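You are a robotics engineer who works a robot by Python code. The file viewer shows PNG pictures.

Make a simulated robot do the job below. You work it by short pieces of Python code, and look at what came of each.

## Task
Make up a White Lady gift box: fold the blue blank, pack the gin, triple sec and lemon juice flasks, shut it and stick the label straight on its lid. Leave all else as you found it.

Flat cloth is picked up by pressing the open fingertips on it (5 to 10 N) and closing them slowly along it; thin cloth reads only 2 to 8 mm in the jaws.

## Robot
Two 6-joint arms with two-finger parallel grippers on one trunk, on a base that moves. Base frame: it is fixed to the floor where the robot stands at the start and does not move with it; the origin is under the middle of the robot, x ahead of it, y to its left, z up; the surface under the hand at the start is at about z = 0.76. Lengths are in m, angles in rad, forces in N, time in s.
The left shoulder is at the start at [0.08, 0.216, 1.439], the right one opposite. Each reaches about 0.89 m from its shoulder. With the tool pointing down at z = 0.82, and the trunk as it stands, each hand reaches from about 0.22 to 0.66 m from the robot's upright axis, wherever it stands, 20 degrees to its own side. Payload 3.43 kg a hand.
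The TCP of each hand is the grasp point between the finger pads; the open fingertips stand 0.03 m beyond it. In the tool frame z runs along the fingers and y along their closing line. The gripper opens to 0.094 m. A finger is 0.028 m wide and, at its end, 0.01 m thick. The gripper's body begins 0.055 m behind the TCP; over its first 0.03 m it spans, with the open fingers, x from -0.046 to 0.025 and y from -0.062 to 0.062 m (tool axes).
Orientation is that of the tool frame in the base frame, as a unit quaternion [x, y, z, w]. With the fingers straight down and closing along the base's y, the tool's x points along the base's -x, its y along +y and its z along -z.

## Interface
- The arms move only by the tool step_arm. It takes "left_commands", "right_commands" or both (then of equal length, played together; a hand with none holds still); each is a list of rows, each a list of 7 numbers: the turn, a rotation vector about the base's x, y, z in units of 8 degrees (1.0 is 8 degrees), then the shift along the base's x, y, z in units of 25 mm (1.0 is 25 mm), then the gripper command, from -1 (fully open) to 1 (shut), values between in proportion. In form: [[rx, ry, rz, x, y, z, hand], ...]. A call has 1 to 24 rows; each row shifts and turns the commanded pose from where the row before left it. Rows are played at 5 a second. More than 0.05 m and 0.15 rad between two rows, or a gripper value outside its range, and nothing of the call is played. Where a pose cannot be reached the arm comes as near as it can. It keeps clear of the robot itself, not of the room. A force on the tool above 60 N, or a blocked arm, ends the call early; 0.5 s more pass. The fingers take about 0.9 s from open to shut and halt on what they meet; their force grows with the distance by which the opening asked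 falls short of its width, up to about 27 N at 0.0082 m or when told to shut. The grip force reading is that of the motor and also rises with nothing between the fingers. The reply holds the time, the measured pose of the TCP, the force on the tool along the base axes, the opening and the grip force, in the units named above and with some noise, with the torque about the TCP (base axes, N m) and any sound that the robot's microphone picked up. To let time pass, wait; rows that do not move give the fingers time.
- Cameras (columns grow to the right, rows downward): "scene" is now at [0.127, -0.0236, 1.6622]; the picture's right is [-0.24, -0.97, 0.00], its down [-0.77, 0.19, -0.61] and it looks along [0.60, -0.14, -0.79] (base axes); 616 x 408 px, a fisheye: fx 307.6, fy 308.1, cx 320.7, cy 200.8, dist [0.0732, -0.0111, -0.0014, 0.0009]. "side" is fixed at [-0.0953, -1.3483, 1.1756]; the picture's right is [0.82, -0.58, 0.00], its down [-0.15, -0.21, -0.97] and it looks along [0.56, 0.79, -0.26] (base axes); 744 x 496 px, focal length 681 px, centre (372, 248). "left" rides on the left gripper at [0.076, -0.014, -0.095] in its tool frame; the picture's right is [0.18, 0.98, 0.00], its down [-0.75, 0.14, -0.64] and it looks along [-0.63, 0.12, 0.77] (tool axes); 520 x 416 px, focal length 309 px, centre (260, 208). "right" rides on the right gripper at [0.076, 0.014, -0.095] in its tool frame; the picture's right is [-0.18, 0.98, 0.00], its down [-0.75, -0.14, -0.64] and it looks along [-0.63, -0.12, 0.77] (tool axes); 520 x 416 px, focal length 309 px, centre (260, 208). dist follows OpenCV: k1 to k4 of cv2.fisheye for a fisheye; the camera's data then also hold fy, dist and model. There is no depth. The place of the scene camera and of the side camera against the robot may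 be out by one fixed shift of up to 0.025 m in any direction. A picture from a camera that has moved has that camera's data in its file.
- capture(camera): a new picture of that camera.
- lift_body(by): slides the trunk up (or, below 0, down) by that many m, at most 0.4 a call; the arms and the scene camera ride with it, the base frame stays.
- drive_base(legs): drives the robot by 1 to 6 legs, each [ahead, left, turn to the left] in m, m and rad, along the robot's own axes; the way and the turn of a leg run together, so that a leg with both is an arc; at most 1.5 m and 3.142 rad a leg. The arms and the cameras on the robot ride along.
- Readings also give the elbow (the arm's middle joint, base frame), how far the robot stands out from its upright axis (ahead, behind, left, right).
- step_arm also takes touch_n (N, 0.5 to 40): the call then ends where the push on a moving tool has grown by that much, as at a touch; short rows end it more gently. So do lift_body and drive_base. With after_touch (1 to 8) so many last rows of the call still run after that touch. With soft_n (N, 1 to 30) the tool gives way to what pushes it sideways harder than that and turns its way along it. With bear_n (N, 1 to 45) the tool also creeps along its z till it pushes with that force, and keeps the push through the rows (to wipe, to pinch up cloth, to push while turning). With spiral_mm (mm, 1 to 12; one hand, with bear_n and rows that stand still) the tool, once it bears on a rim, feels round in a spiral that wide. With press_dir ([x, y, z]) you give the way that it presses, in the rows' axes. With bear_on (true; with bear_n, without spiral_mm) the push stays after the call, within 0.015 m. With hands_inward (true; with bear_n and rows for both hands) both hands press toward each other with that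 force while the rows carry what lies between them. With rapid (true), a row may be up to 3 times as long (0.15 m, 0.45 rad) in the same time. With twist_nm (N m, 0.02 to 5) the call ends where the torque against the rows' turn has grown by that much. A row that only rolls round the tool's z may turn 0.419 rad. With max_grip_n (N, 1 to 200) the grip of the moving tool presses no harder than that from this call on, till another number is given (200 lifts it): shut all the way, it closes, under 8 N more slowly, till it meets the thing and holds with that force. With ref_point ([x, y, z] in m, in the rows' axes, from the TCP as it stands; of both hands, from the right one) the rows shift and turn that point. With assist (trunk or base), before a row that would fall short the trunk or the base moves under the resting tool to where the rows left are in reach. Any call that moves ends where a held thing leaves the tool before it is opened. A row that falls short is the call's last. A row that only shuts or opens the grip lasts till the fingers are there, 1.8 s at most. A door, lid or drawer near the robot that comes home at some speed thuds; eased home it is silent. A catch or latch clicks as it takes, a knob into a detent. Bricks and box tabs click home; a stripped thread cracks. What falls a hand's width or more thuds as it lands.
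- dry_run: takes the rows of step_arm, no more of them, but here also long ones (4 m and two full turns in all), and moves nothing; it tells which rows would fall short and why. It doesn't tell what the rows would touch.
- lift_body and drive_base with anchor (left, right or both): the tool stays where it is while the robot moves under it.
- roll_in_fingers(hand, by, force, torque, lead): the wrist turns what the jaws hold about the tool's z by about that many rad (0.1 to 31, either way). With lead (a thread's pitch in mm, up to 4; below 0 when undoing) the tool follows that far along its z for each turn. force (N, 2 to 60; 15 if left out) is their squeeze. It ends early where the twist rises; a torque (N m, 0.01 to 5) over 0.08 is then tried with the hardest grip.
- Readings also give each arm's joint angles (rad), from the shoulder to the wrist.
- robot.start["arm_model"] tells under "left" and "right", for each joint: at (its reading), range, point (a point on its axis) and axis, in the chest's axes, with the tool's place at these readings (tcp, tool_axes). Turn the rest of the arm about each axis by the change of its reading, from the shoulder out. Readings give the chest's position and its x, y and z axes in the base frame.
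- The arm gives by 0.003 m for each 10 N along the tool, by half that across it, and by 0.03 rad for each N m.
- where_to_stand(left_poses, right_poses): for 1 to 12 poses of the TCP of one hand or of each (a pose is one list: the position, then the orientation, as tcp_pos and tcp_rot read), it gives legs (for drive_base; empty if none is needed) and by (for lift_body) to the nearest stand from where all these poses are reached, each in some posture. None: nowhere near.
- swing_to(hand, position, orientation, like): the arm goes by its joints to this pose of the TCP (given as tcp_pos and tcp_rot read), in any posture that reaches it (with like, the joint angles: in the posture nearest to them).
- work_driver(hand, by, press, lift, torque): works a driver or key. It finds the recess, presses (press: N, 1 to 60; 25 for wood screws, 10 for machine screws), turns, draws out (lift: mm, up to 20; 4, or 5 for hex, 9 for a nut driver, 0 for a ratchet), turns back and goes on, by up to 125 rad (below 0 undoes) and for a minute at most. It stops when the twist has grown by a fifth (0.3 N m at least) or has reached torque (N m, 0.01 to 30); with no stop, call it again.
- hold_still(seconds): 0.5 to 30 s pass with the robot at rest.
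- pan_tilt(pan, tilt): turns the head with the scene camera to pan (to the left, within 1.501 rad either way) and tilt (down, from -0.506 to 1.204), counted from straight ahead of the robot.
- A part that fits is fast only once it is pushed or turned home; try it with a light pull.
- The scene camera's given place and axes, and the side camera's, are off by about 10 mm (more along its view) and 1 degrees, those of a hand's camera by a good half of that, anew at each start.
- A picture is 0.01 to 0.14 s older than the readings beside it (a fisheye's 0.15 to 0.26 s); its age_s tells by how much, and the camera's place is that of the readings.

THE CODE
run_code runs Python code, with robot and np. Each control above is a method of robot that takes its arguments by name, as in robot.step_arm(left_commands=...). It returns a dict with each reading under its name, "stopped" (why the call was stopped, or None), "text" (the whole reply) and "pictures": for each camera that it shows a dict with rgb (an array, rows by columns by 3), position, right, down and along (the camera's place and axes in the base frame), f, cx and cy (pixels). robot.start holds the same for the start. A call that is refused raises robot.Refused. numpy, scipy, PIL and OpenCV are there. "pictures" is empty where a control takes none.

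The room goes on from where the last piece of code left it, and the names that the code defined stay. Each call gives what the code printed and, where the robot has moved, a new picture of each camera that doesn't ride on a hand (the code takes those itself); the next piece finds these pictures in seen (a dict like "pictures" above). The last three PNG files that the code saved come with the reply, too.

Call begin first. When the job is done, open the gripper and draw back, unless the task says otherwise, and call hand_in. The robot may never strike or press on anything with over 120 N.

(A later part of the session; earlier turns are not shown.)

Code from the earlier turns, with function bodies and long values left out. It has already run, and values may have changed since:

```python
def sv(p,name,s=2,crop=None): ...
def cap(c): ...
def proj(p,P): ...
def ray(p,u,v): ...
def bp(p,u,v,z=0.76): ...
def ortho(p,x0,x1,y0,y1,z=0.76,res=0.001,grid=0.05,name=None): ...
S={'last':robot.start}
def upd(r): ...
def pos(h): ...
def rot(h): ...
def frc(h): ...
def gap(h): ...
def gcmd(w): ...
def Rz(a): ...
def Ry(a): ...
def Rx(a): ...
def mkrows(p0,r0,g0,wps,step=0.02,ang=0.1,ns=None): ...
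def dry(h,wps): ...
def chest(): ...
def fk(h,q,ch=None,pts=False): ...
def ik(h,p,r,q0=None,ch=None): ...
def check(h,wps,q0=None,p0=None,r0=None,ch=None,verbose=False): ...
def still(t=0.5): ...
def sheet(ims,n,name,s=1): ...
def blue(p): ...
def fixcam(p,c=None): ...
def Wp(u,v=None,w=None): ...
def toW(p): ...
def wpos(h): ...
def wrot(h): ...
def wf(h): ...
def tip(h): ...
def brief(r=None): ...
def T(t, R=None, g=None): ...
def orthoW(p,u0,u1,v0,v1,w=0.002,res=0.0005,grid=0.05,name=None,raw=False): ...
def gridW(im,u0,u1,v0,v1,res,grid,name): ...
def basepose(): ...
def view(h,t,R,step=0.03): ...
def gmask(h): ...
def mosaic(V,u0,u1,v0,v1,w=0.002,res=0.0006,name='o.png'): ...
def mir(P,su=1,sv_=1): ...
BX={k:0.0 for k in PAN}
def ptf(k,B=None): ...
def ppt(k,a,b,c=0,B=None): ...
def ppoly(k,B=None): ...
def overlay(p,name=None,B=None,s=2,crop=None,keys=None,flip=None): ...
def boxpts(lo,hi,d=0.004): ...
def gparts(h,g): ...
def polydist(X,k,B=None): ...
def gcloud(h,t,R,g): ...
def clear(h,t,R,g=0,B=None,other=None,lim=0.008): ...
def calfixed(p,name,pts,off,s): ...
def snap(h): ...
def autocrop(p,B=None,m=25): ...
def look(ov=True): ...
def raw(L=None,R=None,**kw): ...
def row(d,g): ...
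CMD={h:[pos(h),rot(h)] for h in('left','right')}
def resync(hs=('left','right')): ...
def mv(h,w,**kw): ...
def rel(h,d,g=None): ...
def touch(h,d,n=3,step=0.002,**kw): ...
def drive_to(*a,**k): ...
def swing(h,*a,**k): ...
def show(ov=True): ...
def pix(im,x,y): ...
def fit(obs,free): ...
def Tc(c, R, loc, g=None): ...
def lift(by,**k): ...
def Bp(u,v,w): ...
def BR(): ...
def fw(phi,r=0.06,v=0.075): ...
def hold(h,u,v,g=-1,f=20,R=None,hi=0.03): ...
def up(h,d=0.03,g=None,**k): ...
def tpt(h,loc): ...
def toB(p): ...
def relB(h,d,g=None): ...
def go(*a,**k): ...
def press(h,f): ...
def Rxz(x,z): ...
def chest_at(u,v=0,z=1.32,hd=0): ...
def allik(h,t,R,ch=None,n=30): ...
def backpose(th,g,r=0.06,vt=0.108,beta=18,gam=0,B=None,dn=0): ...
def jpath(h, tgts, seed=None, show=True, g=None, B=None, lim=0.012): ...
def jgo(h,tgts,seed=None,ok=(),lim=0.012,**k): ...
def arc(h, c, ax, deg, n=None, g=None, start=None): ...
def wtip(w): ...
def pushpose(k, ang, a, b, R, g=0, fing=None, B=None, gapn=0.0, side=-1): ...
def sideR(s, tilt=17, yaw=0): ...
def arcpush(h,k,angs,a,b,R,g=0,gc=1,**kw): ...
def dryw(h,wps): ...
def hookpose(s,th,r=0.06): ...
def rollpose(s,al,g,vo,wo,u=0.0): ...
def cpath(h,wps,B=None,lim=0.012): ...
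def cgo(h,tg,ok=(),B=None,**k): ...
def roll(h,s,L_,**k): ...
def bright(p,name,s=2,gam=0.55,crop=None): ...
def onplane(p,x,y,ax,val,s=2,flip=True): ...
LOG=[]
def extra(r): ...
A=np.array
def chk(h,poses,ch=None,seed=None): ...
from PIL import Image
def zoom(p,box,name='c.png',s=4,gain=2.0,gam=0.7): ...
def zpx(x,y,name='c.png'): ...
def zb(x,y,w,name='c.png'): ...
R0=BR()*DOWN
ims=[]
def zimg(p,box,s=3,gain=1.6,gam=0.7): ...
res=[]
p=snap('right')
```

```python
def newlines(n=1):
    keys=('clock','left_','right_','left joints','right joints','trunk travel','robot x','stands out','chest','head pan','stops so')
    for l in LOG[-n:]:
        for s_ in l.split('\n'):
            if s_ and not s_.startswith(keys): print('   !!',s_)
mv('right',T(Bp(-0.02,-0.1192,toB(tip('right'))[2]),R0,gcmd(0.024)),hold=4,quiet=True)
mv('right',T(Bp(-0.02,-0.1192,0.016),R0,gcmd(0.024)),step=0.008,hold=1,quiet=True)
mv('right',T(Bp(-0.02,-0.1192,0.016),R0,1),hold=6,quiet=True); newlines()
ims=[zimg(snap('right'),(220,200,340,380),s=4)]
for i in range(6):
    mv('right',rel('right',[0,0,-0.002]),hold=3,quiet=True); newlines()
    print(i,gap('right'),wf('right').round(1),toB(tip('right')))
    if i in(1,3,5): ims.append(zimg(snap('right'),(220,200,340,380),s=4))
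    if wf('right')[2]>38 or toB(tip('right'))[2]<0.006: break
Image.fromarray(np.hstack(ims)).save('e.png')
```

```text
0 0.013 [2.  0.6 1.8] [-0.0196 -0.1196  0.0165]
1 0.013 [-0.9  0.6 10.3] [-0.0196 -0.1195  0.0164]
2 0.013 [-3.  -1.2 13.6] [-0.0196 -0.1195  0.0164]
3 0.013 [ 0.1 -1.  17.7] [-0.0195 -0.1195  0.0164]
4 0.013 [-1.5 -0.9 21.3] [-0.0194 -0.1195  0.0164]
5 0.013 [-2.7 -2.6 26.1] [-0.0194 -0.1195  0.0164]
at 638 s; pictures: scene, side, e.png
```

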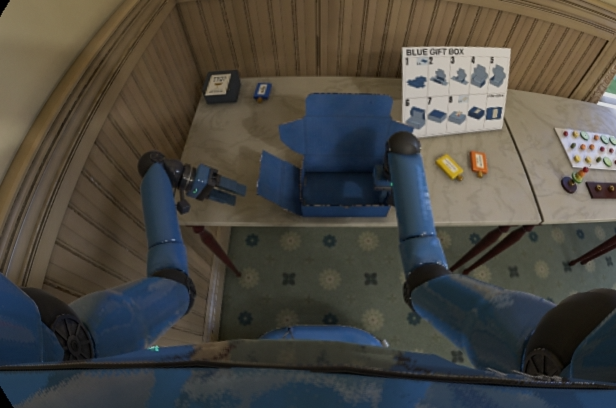

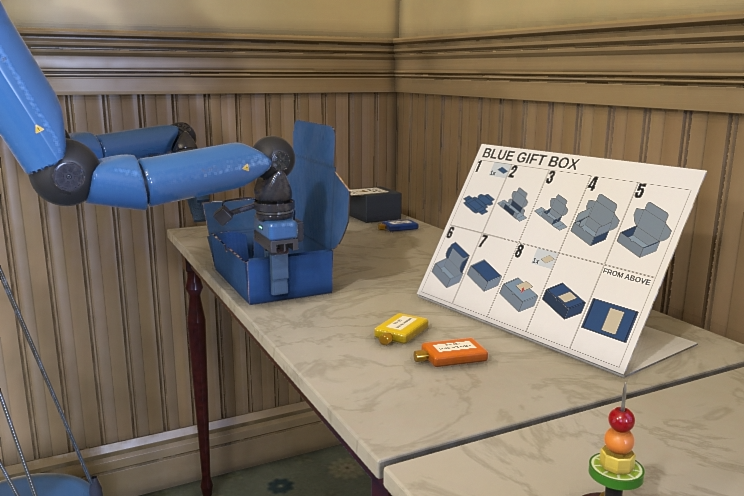

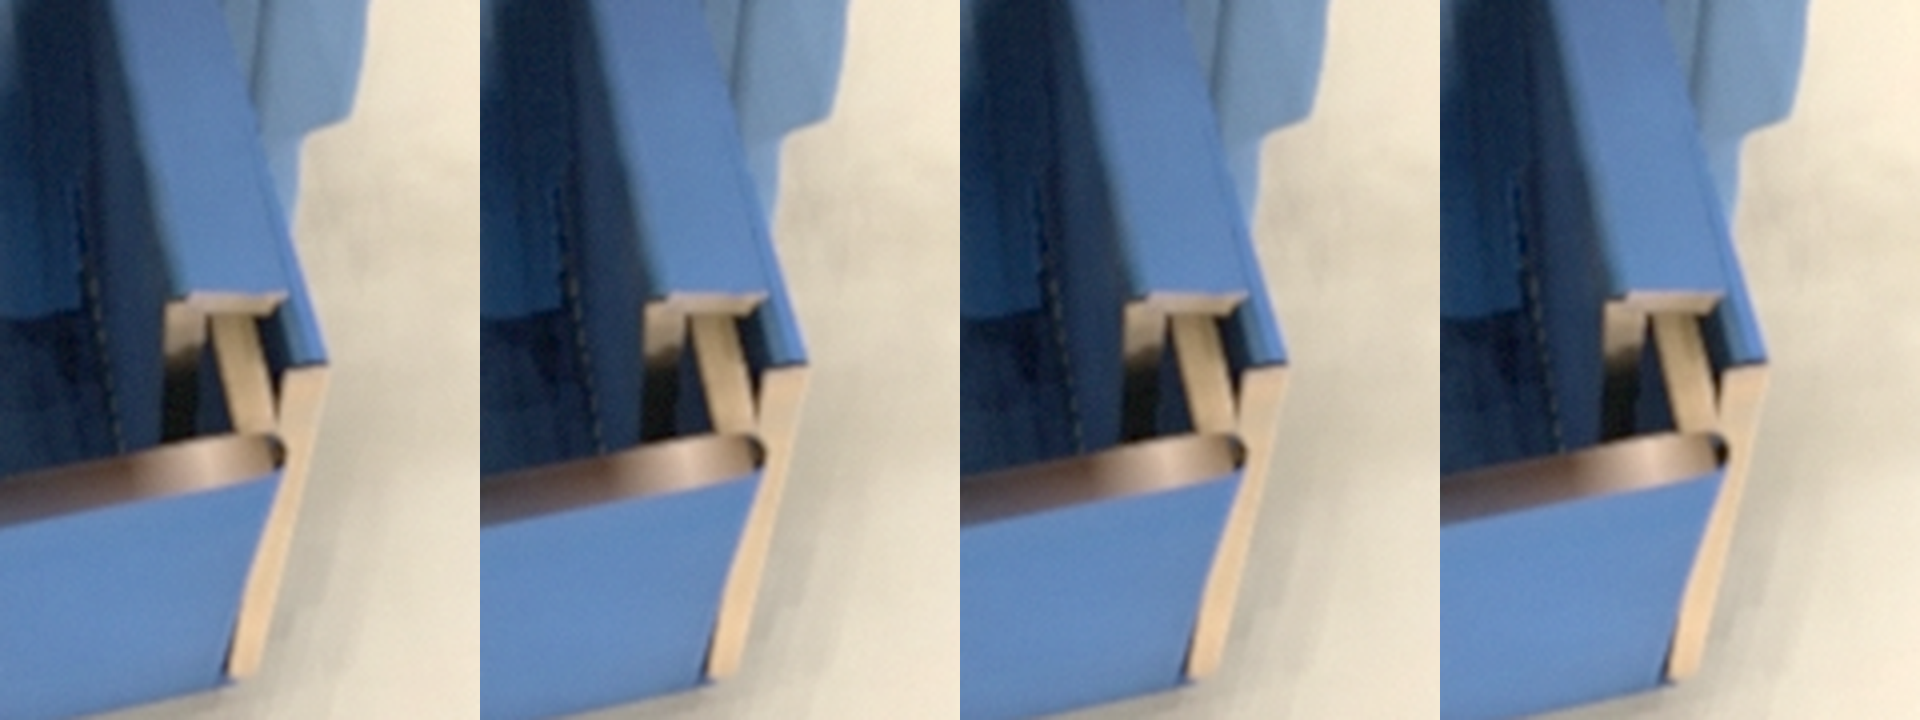

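```python
ims=[]
for f in (16,12,9,6):
    mv('right',rel('right',[0,0,0]),hold=5,quiet=True,max_grip_n=f)
    print(f,gap('right'),S['last']['right_finger_force'],wf('right').round(1),toB(tip('right')))
    ims.append(zimg(snap('right'),(220,200,340,380),s=4))
Image.fromarray(np.hstack(ims)).save('e.png')
```

```text
>> heard: click, click
16 0.0135 15.6 [-2.5 -1.8 20.8] [-0.019  -0.119   0.0146]
12 0.0136 11.5 [-1.4 -0.3 15. ] [-0.0189 -0.119   0.0115]
  >> heard: click, click
9 0.0137 8.7 [ 0.2 -1.3 10. ] [-0.019  -0.1199  0.0104]
6 0.0136 6.1 [ 0.5 -1.1  7.6] [-0.019  -0.1194  0.0091]
at 643 s; pictures: scene, side, e.png
```

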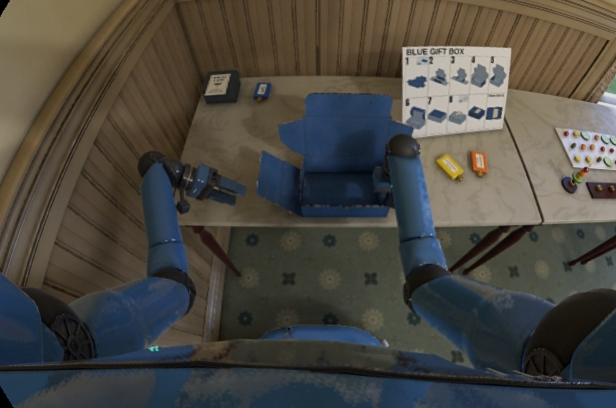

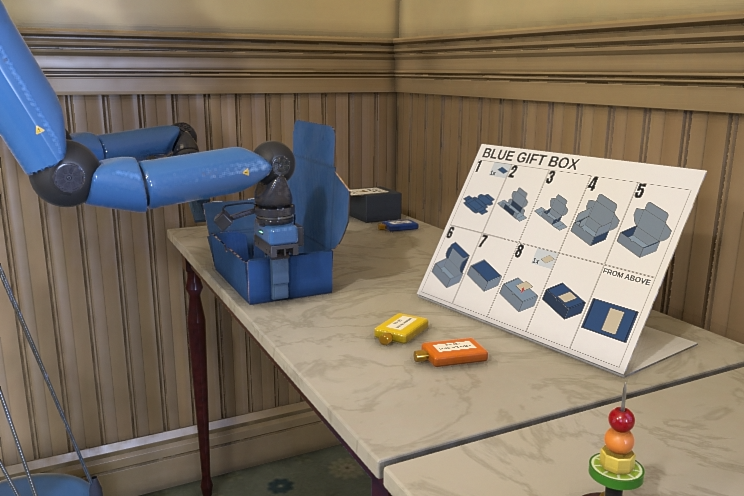

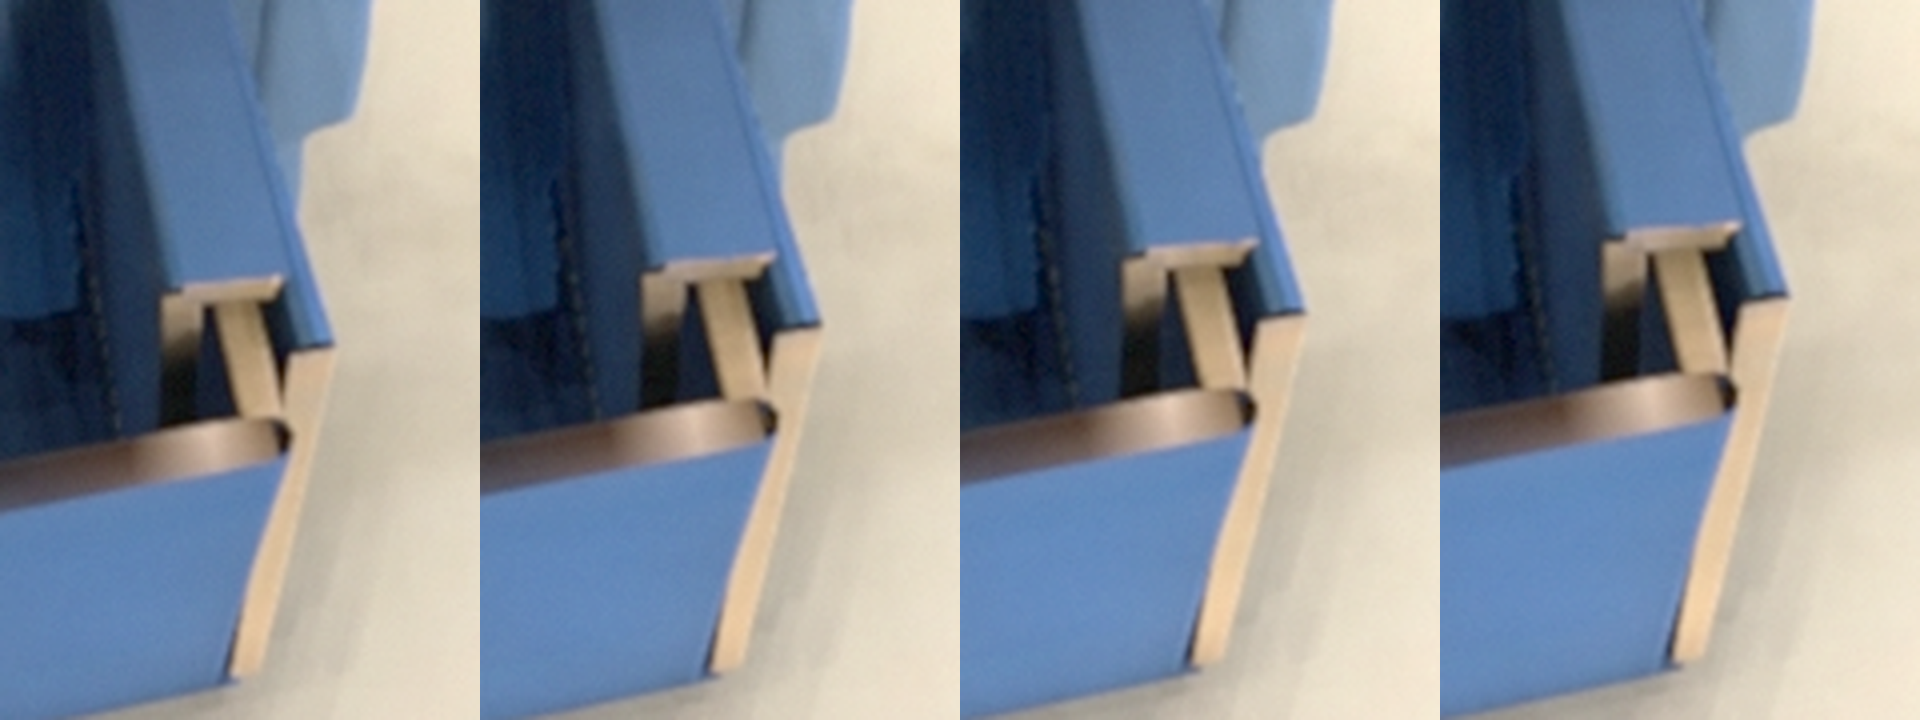

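```python
mv('right',T(*wtip(CMD['right']),gcmd(0.022)),hold=5,quiet=True,max_grip_n=200)
ims=[zimg(snap('right'),(190,160,350,400),s=4,gain=2.2)]
mv('right',T(Bp(-0.02,-0.112,0.012),R0,gcmd(0.06)),step=0.003,hold=5,quiet=True)
ims.append(zimg(snap('right'),(190,160,350,400),s=4,gain=2.2))
still(3)
ims.append(zimg(snap('right'),(190,160,350,400),s=4,gain=2.2))
print(wf('right'))
Image.fromarray(np.hstack(ims)).save('e.png')
```

```text
[-0.5927 -0.0933  0.6   ]
at 650 s; pictures: scene, side, e.png
```

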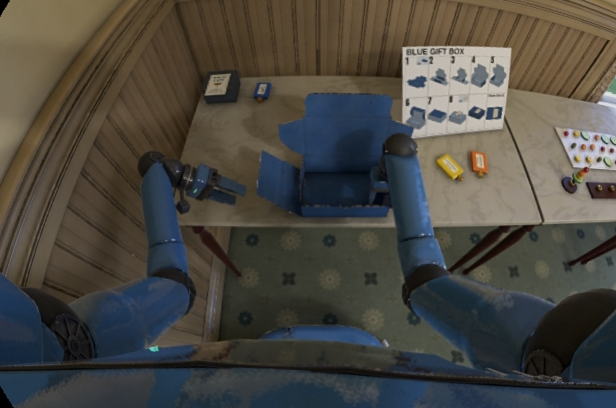

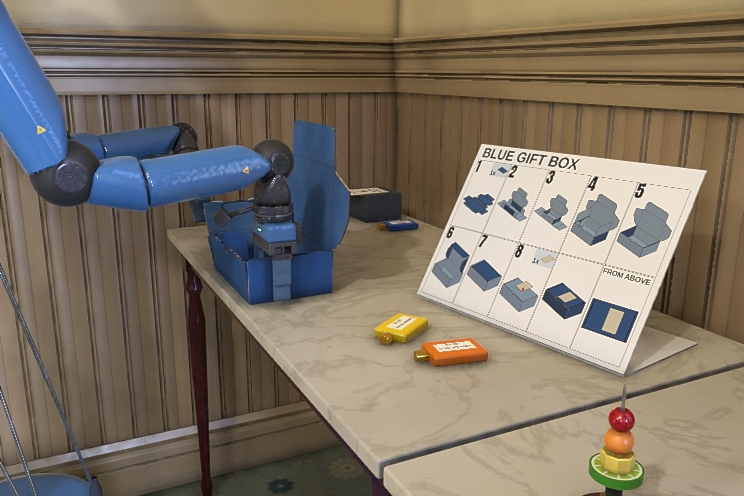

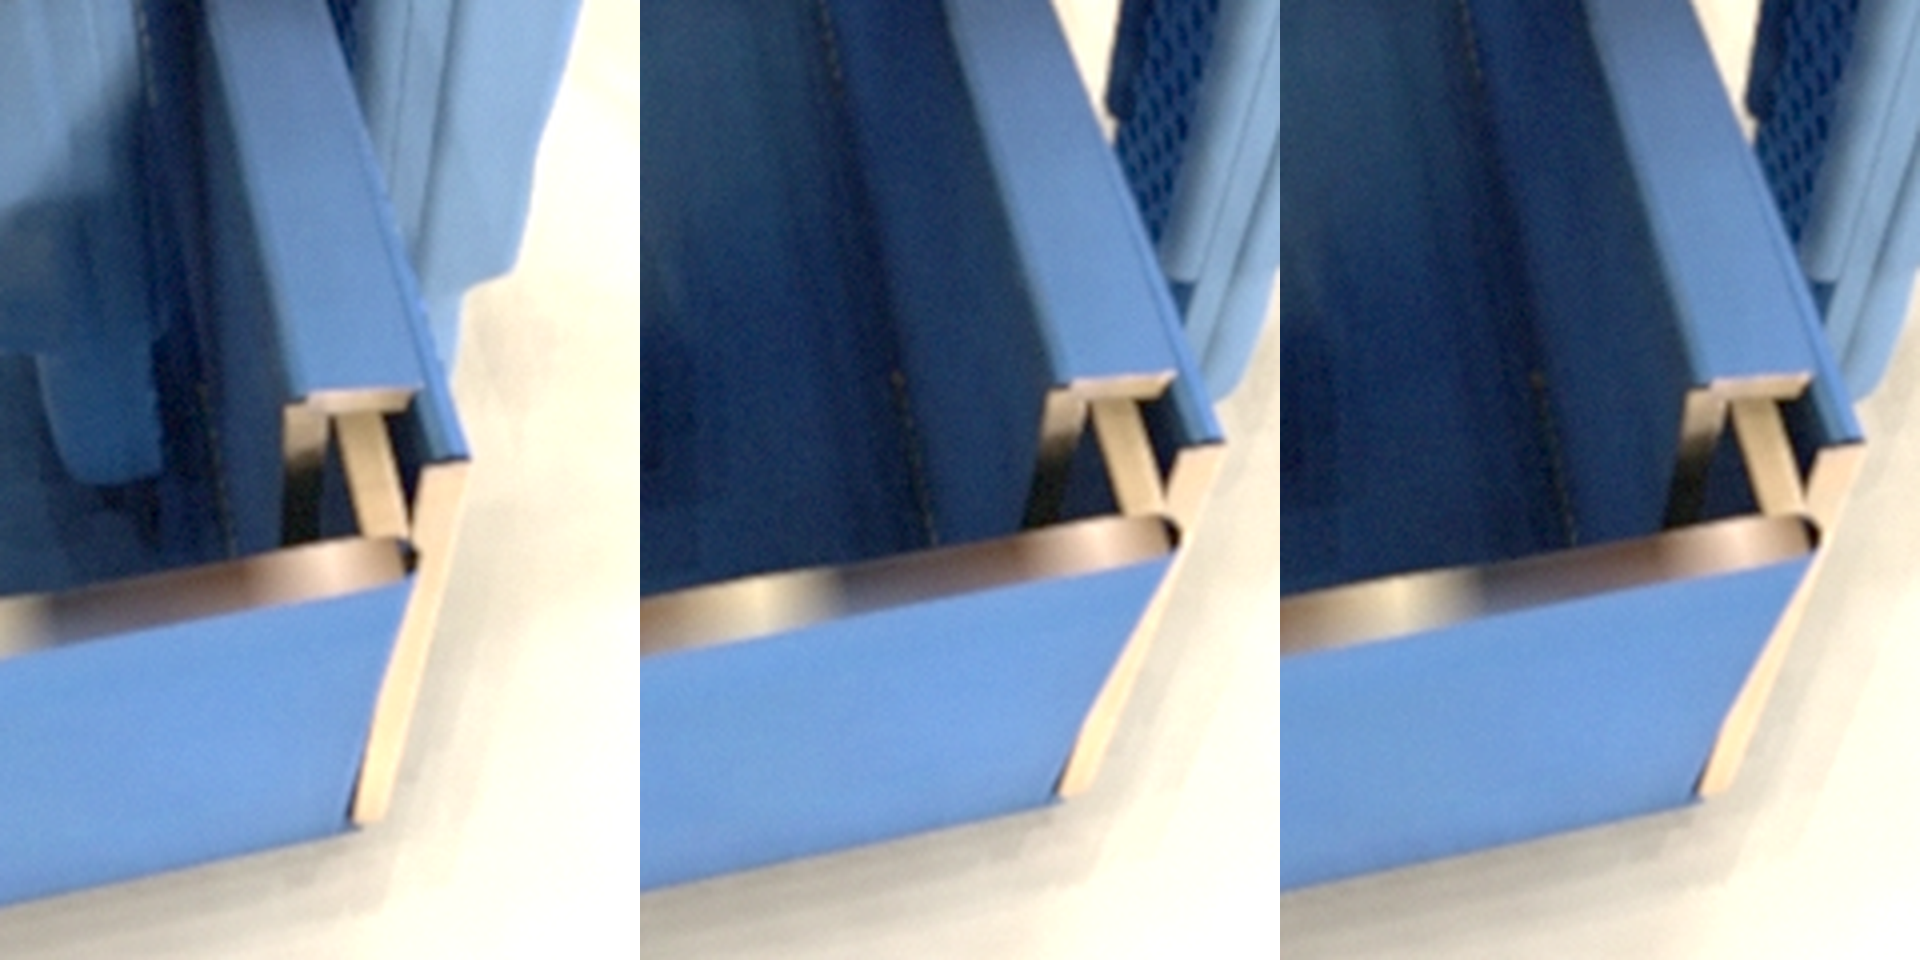

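```python
BX['spR']=90
mv('right',T(Bp(-0.02,-0.112,0.10),R0,gcmd(0.06)),step=0.012,hold=1,quiet=True)
mv('right',T(Bp(0.0,-0.117,0.095),R0,1),step=0.012,hold=4,quiet=True)
mv('right',T(Bp(0.0,-0.117,0.084),R0,1),step=0.005,hold=2,quiet=True)
def ramp(h,dz,n,fmax=35,d=(0,0,1)):
    for i in range(n):
        mv(h,rel(h,np.array(d)*dz),hold=3,quiet=True); F=wf(h); print(i,F.round(1),toB(tip(h)).round(4))
        if np.linalg.norm(F)>fmax: break
ramp('right',-0.0015,12,32)
```

```text
0 [ 0.2 -0.1 -0.6] [-0.0008 -0.1169  0.0828]
1 [-0.2  0.6  1.4] [ 0.0009 -0.1174  0.0821]
2 [0.2 0.  4.5] [ 0.0009 -0.1174  0.0819]
3 [ 0.8 -1.3  7. ] [ 0.0009 -0.1175  0.0819]
4 [ 1.7 -0.4 10.7] [ 0.001  -0.1173  0.0818]
5 [ 0.5  0.1 12.4] [ 0.0009 -0.1171  0.0817]
6 [ 0.3 -0.7 14.9] [ 0.0003 -0.1154  0.0804]
7 [ 0.5  0.5 16.3] [ 0.0003 -0.1156  0.0801]
8 [-1.1  0.4 19.6] [ 0.0003 -0.1151  0.08  ]
9 [-1.5  0.9 22.4] [ 0.0003 -0.1152  0.0799]
10 [-0.6  1.2 25.1] [ 0.0008 -0.1163  0.0805]
11 [-2.1  1.5 27.1] [ 0.0008 -0.1162  0.0804]
at 665 s; pictures: scene, side
```

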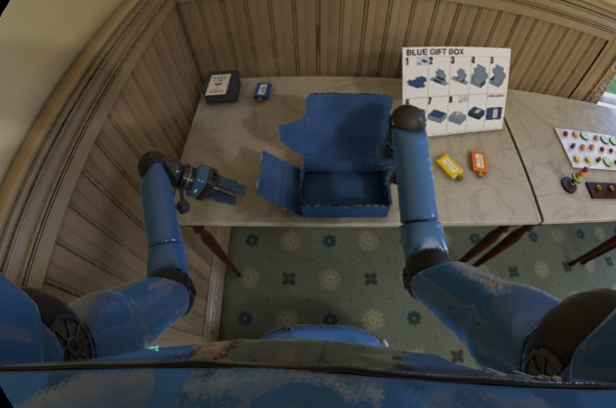

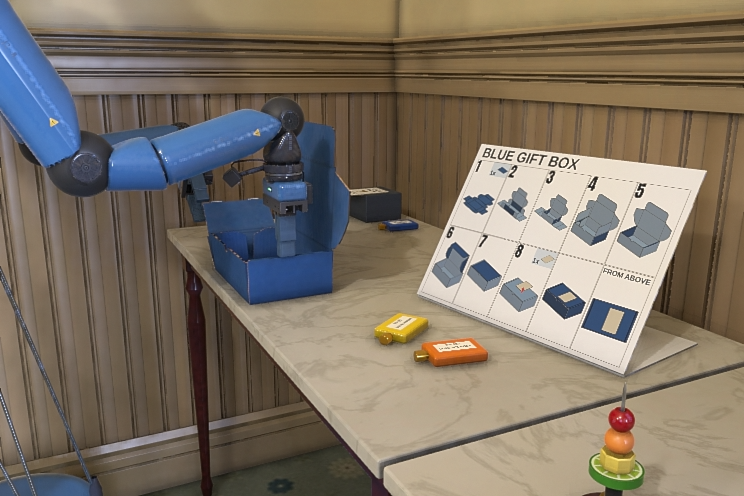

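```python
still(4); print(wf('right'))
mv('right',T(Bp(0.0,-0.117,0.10),R0,1),step=0.004,hold=1,quiet=True)
mv('right',T(Bp(-0.02,-0.112,0.10),R0,gcmd(0.06)),step=0.012,hold=4,quiet=True)
mv('right',T(Bp(-0.02,-0.112,0.014),R0,gcmd(0.06)),step=0.012,hold=3,quiet=True)
p=snap('right'); zoom(p,(190,130,400,416),s=4,gain=2.2)
```

```text
[-1.3254  0.7024 26.7   ]
at 675 s; pictures: scene, side, c.png
```

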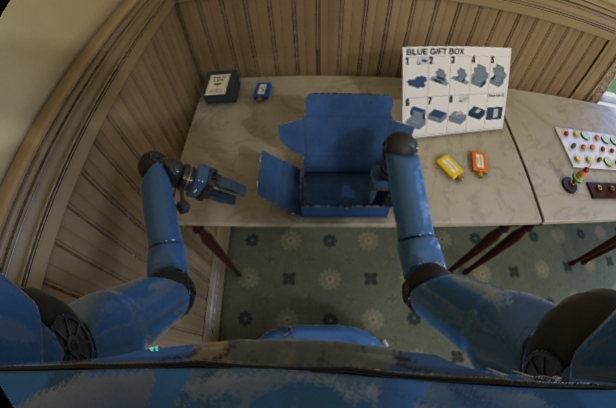

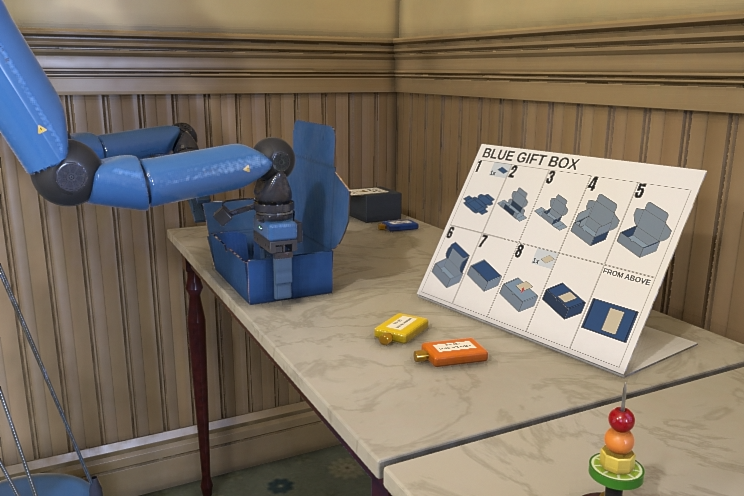

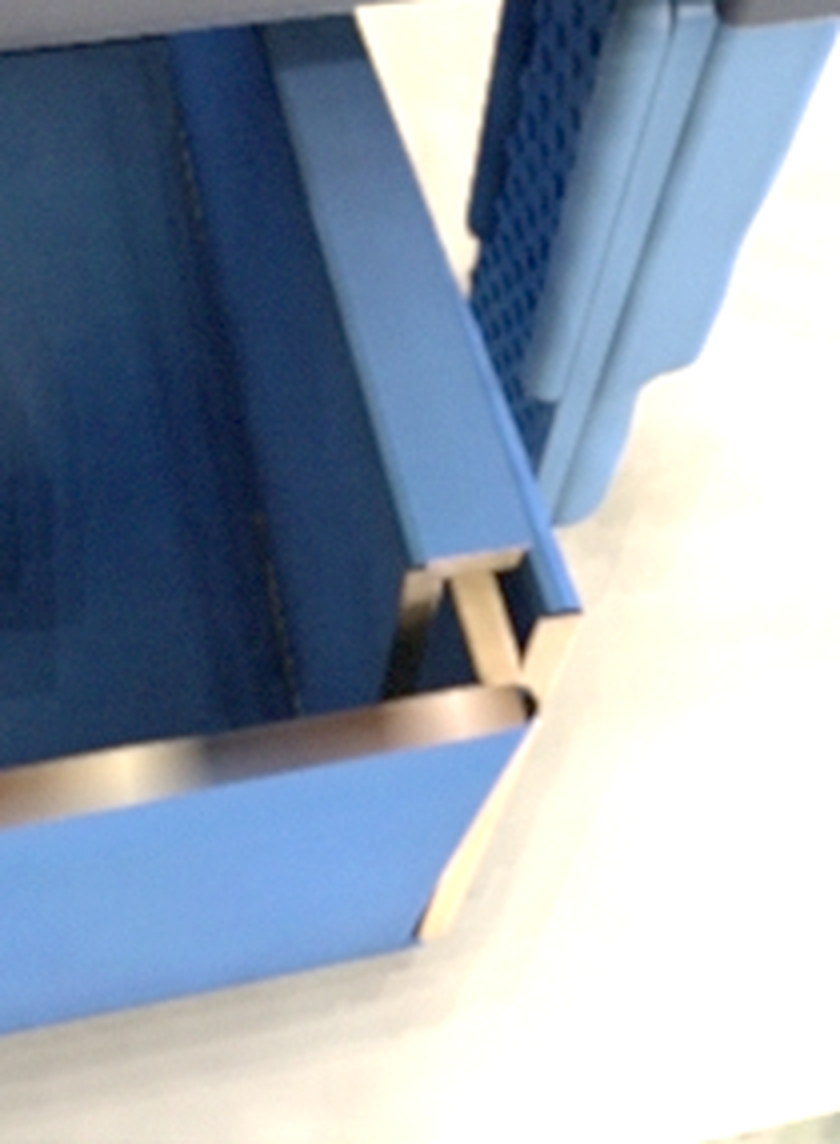

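```python
for n,(x,y),w in [('outer top out',(582,612),.078),('outer bot out',(436,938),.001),('front bot',(415,943),.001),('front bot l',(0,1037),.001),('front top l',(0,823),.076),('spine in',(424,562),.080),('spine out',(530,546),.080)]:
    print(n,zb(x,y,w))
mv('right',T(Bp(-0.02,-0.112,0.095),R0,gcmd(0.06)),step=0.012,quiet=True)
mv('right',[T(Bp(-0.01,-0.049,0.095),R0,gcmd(0.08)),T(Bp(-0.005,-0.049,0.035),R0,gcmd(0.08))],step=0.012,quiet=True,hold=1)
RP=[(8,.055,.228,.034),(8,.055,.19,.036),(14,.083,.1235,.05),(54,.083,.1235,.05),(90,.055,.125,.045),(90,.036,.125,.008)]
for c in [None,chest_at(-0.575,0.025,1.335),chest_at(-0.56,0.03,1.325)]:
    print('--'); chk('left',[(tip('left'),wrot('left'))]+[rollpose(1,*x) for x in RP],c)
```

```text
outer top out [-0.0716 -0.1255  0.078 ]
outer bot out [-0.0711 -0.1251  0.001 ]
front bot [-0.0712 -0.1229  0.001 ]
front bot l [-0.0717 -0.0802  0.001 ]
front top l [-0.0763 -0.0929  0.076 ]
spine in [-0.0679 -0.1172  0.08  ]
spine out [-0.0681 -0.1233  0.08  ]
--
[-0.109  0.216  0.09 ] [ 0.38  0.29  0.    1.36  0.89 -1.92 -0.18] 0.0000 wrist v 0.401
[-0.056  0.162  0.061] [ 0.33  0.7   0.    0.22  1.25 -1.69 -0.71] 0.0144 wrist v 0.395
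[-0.055  0.124  0.063] [ 0.25  0.69  0.    0.22  1.3  -1.66 -0.7 ] 0.0079 wrist v 0.357
[-0.055  0.051  0.09 ] [ 0.1   0.43  0.    0.85  1.31 -1.6  -0.3 ] 0.0000 wrist v 0.279
[-0.055  0.028  0.074] [-0.14  0.36  0.    1.34  0.62 -1.6   0.19] 0.0000 wrist v 0.166
[-0.055  0.035  0.045] [-0.39  0.47  0.    1.23 -0.   -1.69  0.39] 0.0000 wrist v 0.035
[-0.055  0.045  0.008] [-0.38  0.46  0.    1.12 -0.   -1.58  0.37] 0.0000 wrist v 0.045
--
[-0.109  0.216  0.09 ] [ 0.4   0.17  0.    1.55  0.91 -1.97 -0.13] 0.0000 wrist v 0.401
[-0.056  0.162  0.061] [ 0.34  0.47  0.    0.63  1.29 -1.8  -0.52] 0.0000 wrist v 0.395
[-0.055  0.124  0.063] [ 0.26  0.41  0.    0.75  1.34 -1.75 -0.45] 0.0000 wrist v 0.357
[-0.055  0.051  0.09 ] [ 0.09  0.28  0.    1.13  1.32 -1.61 -0.18] 0.0000 wrist v 0.279
[-0.055  0.028  0.074] [-0.17  0.26  0.    1.53  0.62 -1.64  0.26] 0.0000 wrist v 0.166
[-0.055  0.035  0.045] [-0.44  0.37  0.    1.4   0.   -1.78  0.44] 0.0000 wrist v 0.035
[-0.055  0.045  0.008] [-0.42  0.36  0.    1.31  0.   -1.67  0.42] 0.0000 wrist v 0.045
--
[-0.109  0.216  0.09 ] [ 0.4   0.13  0.    1.63  0.93 -2.   -0.09] 0.0000 wrist v 0.401
[-0.056  0.162  0.061] [ 0.34  0.37  0.    0.84  1.31 -1.83 -0.42] 0.0000 wrist v 0.395
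[-0.055  0.124  0.063] [ 0.26  0.32  0.    0.92  1.35 -1.76 -0.37] 0.0000 wrist v 0.357
[-0.055  0.051  0.09 ] [ 0.08  0.22  0.    1.24  1.32 -1.62 -0.13] 0.0000 wrist v 0.279
[-0.055  0.028  0.074] [-0.19  0.22  0.    1.61  0.62 -1.67  0.3 ] 0.0000 wrist v 0.166
[-0.055  0.035  0.045] [-0.46  0.35  0.    1.48  0.   -1.82  0.46] 0.0000 wrist v 0.035
[-0.055  0.045  0.008] [-0.44  0.32  0.    1.39  0.   -1.72  0.44] 0.0000 wrist v 0.045
at 680 s; pictures: scene, side
```

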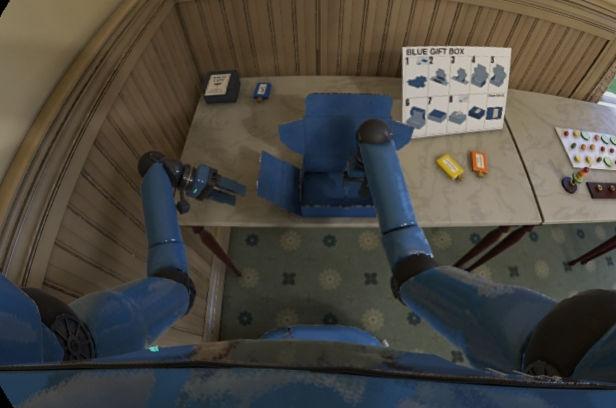

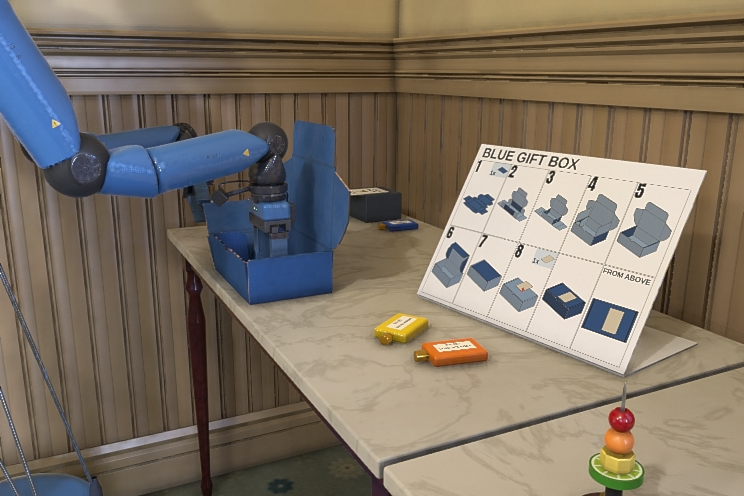

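```python
BX['u']+=0.0055; BX['v']-=0.003
cgo('left',[(A([-0.085,0.215,0.075]),rollpose(1,32,.055,.225,.034)[1],gcmd(.055))],step=0.012,hold=1)
drive_to(-0.555,0.028,0,anchor='both')
dz=1.325-S['last']['chest position'][2]
if abs(dz)>0.008: lift(dz,anchor='both')
print(basepose(),S['last']['chest position'],tip('left'),tip('right'),S['last']['left_joint angles'])
look()
```

```text
cpath left {}
base [-0.553  0.028  0.298] None
chest [-0.015, -0.0391, 1.3273] None
(np.float64(-0.5524500928912273), np.float64(0.027792352625754906), np.float64(0.2983372935245683)) [-0.015, -0.0391, 1.3273] [-0.0849  0.2154  0.0754] [-0.0614 -0.1126  0.0351] [0.401, 0.194, 0.0, 1.431, 0.993, -1.944, -0.176]
at 684 s; pictures: scene, side, h.png, s.png, d.png
```

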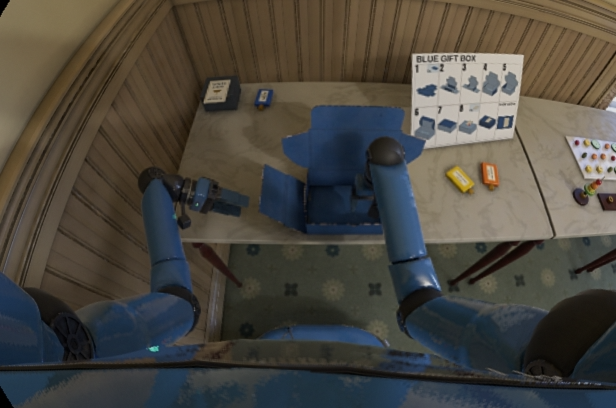

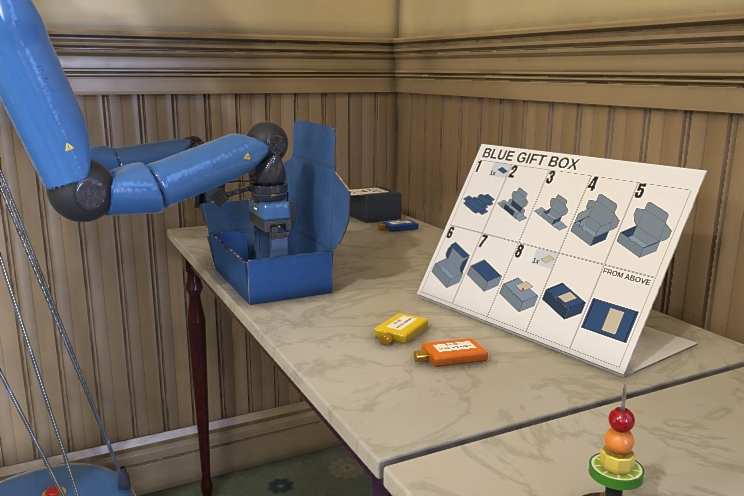

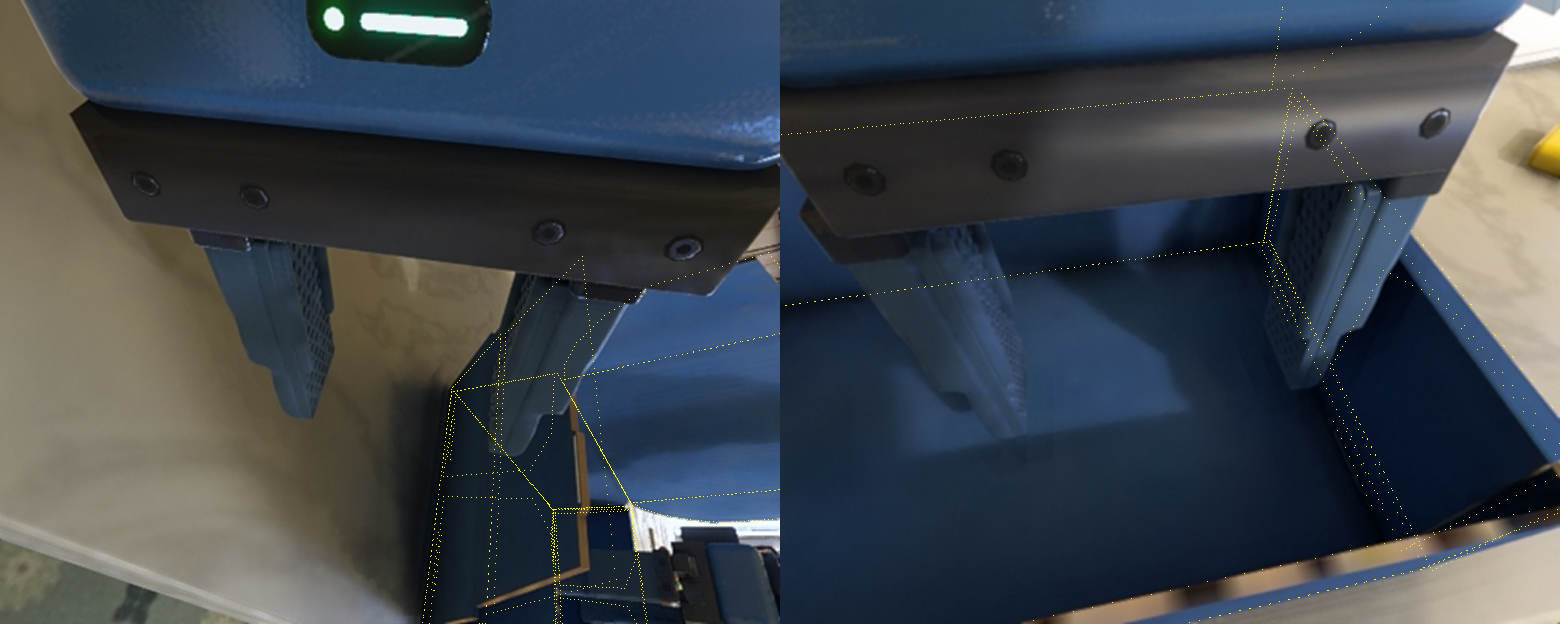

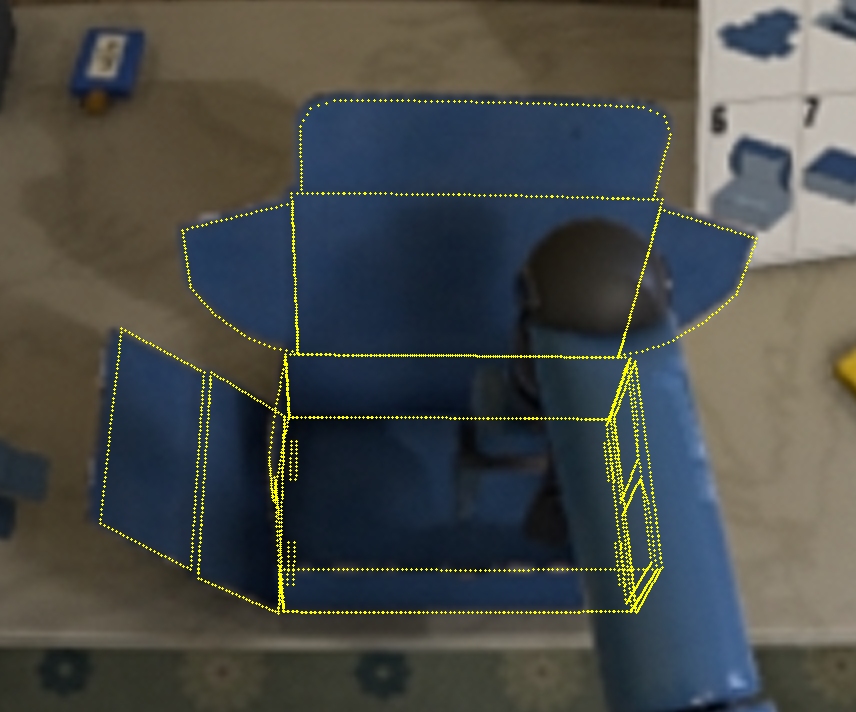

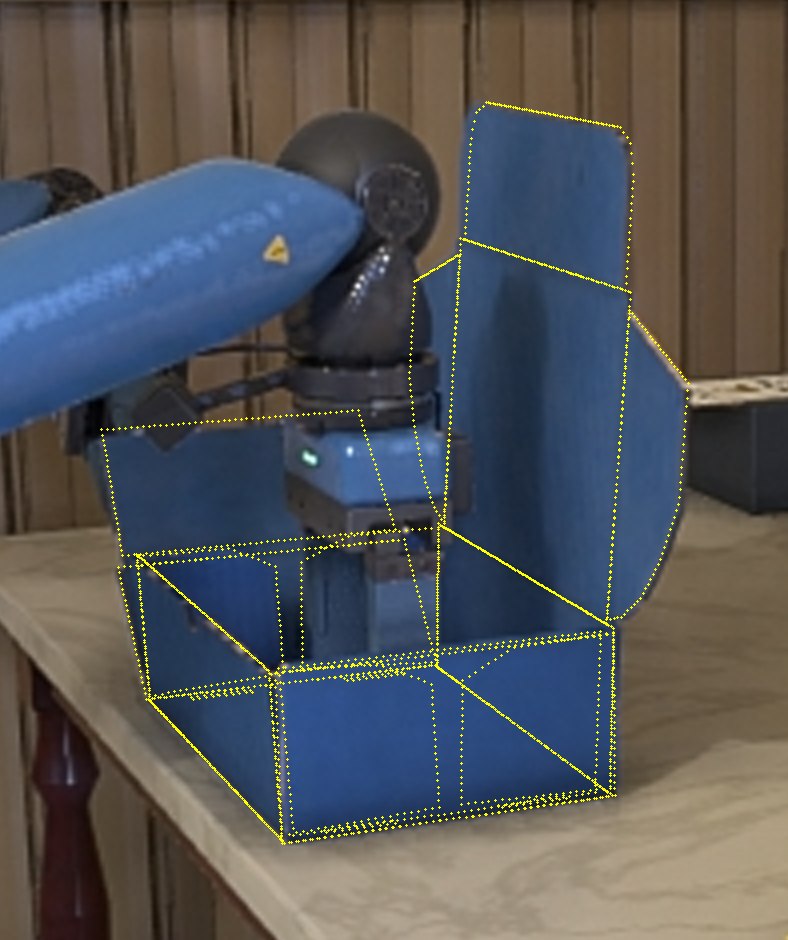

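```python
BX['sL']=47
hold('right',-0.005,-0.049,g=gcmd(0.08),f=24,hi=0.02)
cgo('left',[(*rollpose(1,20,.055,.258,.036),gcmd(.055)),(*rollpose(1,8,.055,.24,.034),gcmd(.055))],step=0.01,hold=1)
print(toB(tip('left')),wf('left'),S['last']['left_joint angles'])
look()
```

```text
hold right [-0.0551 -0.1136  0.0032] [-3.4 -2.3 17.9]
cpath left {'body-table': 12}
[-0.001   0.2354  0.0614] [ 0.2963  0.0467 -0.6   ] [0.349, 0.394, 0.0, 0.789, 1.302, -1.838, -0.45]
at 690 s; pictures: scene, side, h.png, s.png, d.png
```

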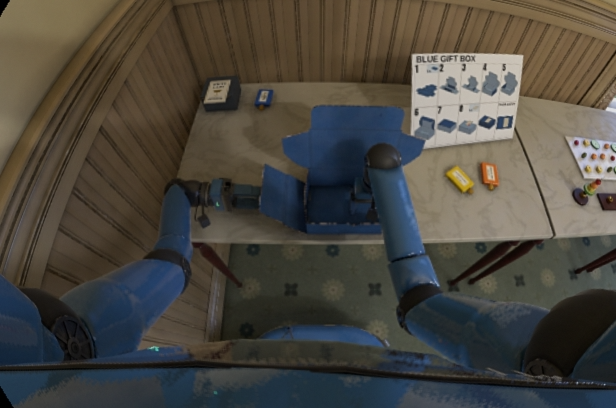

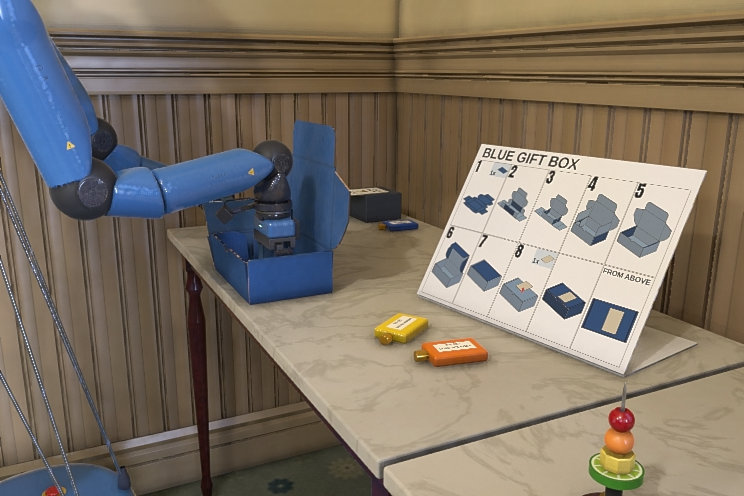

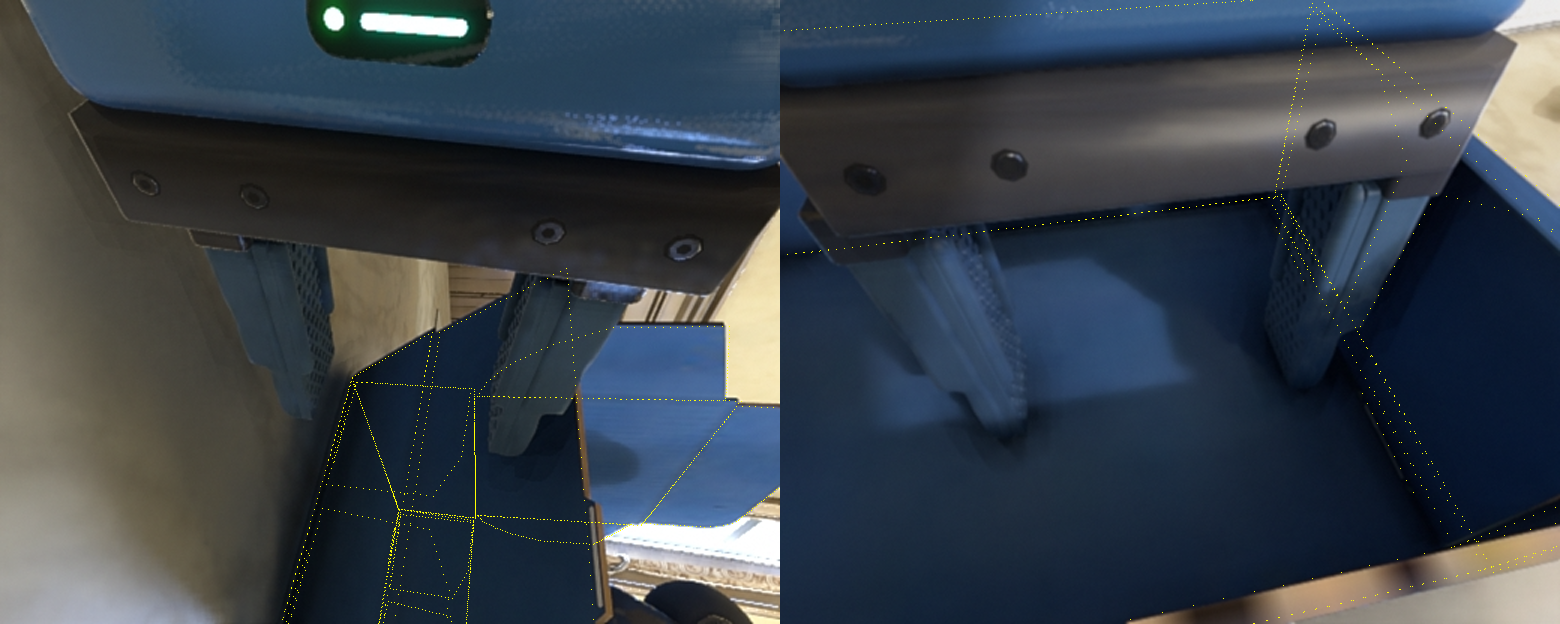

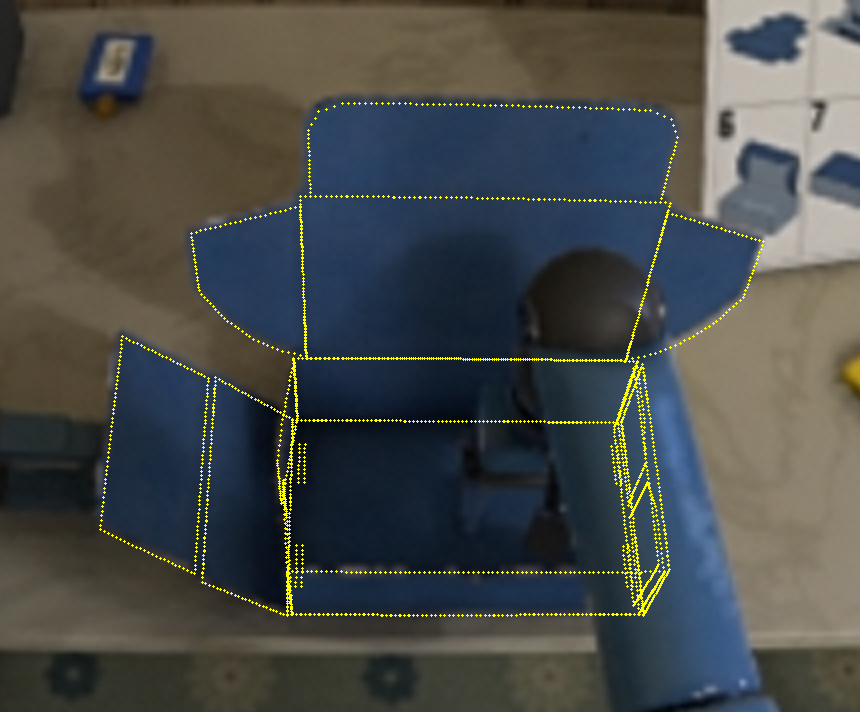

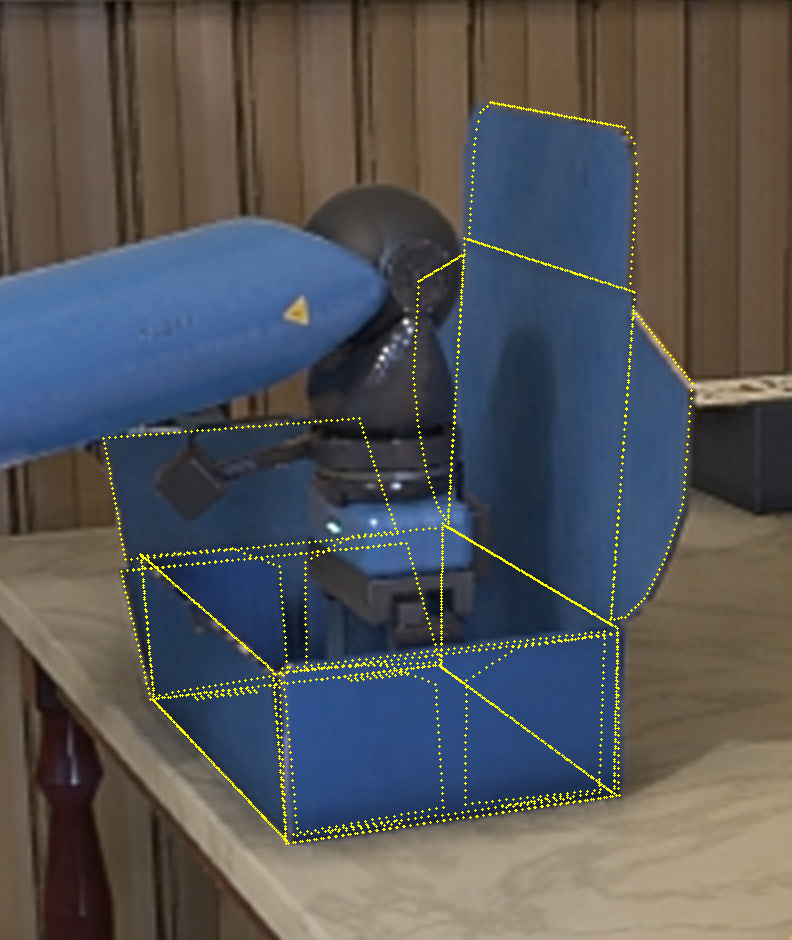

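```python
press('right',26)
roll('left',1,[(8,.055,.21,.035),(8,.055,.19,.036),(8,.059,.177,.038),(8,.063,.165,.041),(8,.067,.153,.044)])
roll('left',1,[(9,.071,.143,.046),(10,.075,.135,.048),(12,.079,.128,.05),(14,.083,.1245,.05)])
BX['sL']=89
look()
```

```text
press right [-0.0551 -0.1135  0.0031] [-3.5 -2.4 21.4]
L tip [-0.0513  0.082   0.0772] z [-0.   -0.99 -0.14] y [-0.    0.14 -0.99] F [-0.   0.3 -0.2] gap 0.0676 gf 0.1
R tip [-0.055  -0.1135  0.0031] z [-0. -0. -1.] y [-0.  1. -0.] F [-4.5 -2.3 22.4] gap 0.08 gf 0.0
L tip [-0.0491  0.0505  0.0906] z [ 0.01 -0.97 -0.24] y [ 0.    0.24 -0.97] F [-1.   1.2  1.3] gap 0.0832 gf 0.4
R tip [-0.055  -0.1135  0.0031] z [-0. -0. -1.] y [-0.  1. -0.] F [-2.2 -2.2 21.1] gap 0.08 gf 0.0
at 699 s; pictures: scene, side, h.png, s.png, d.png
```

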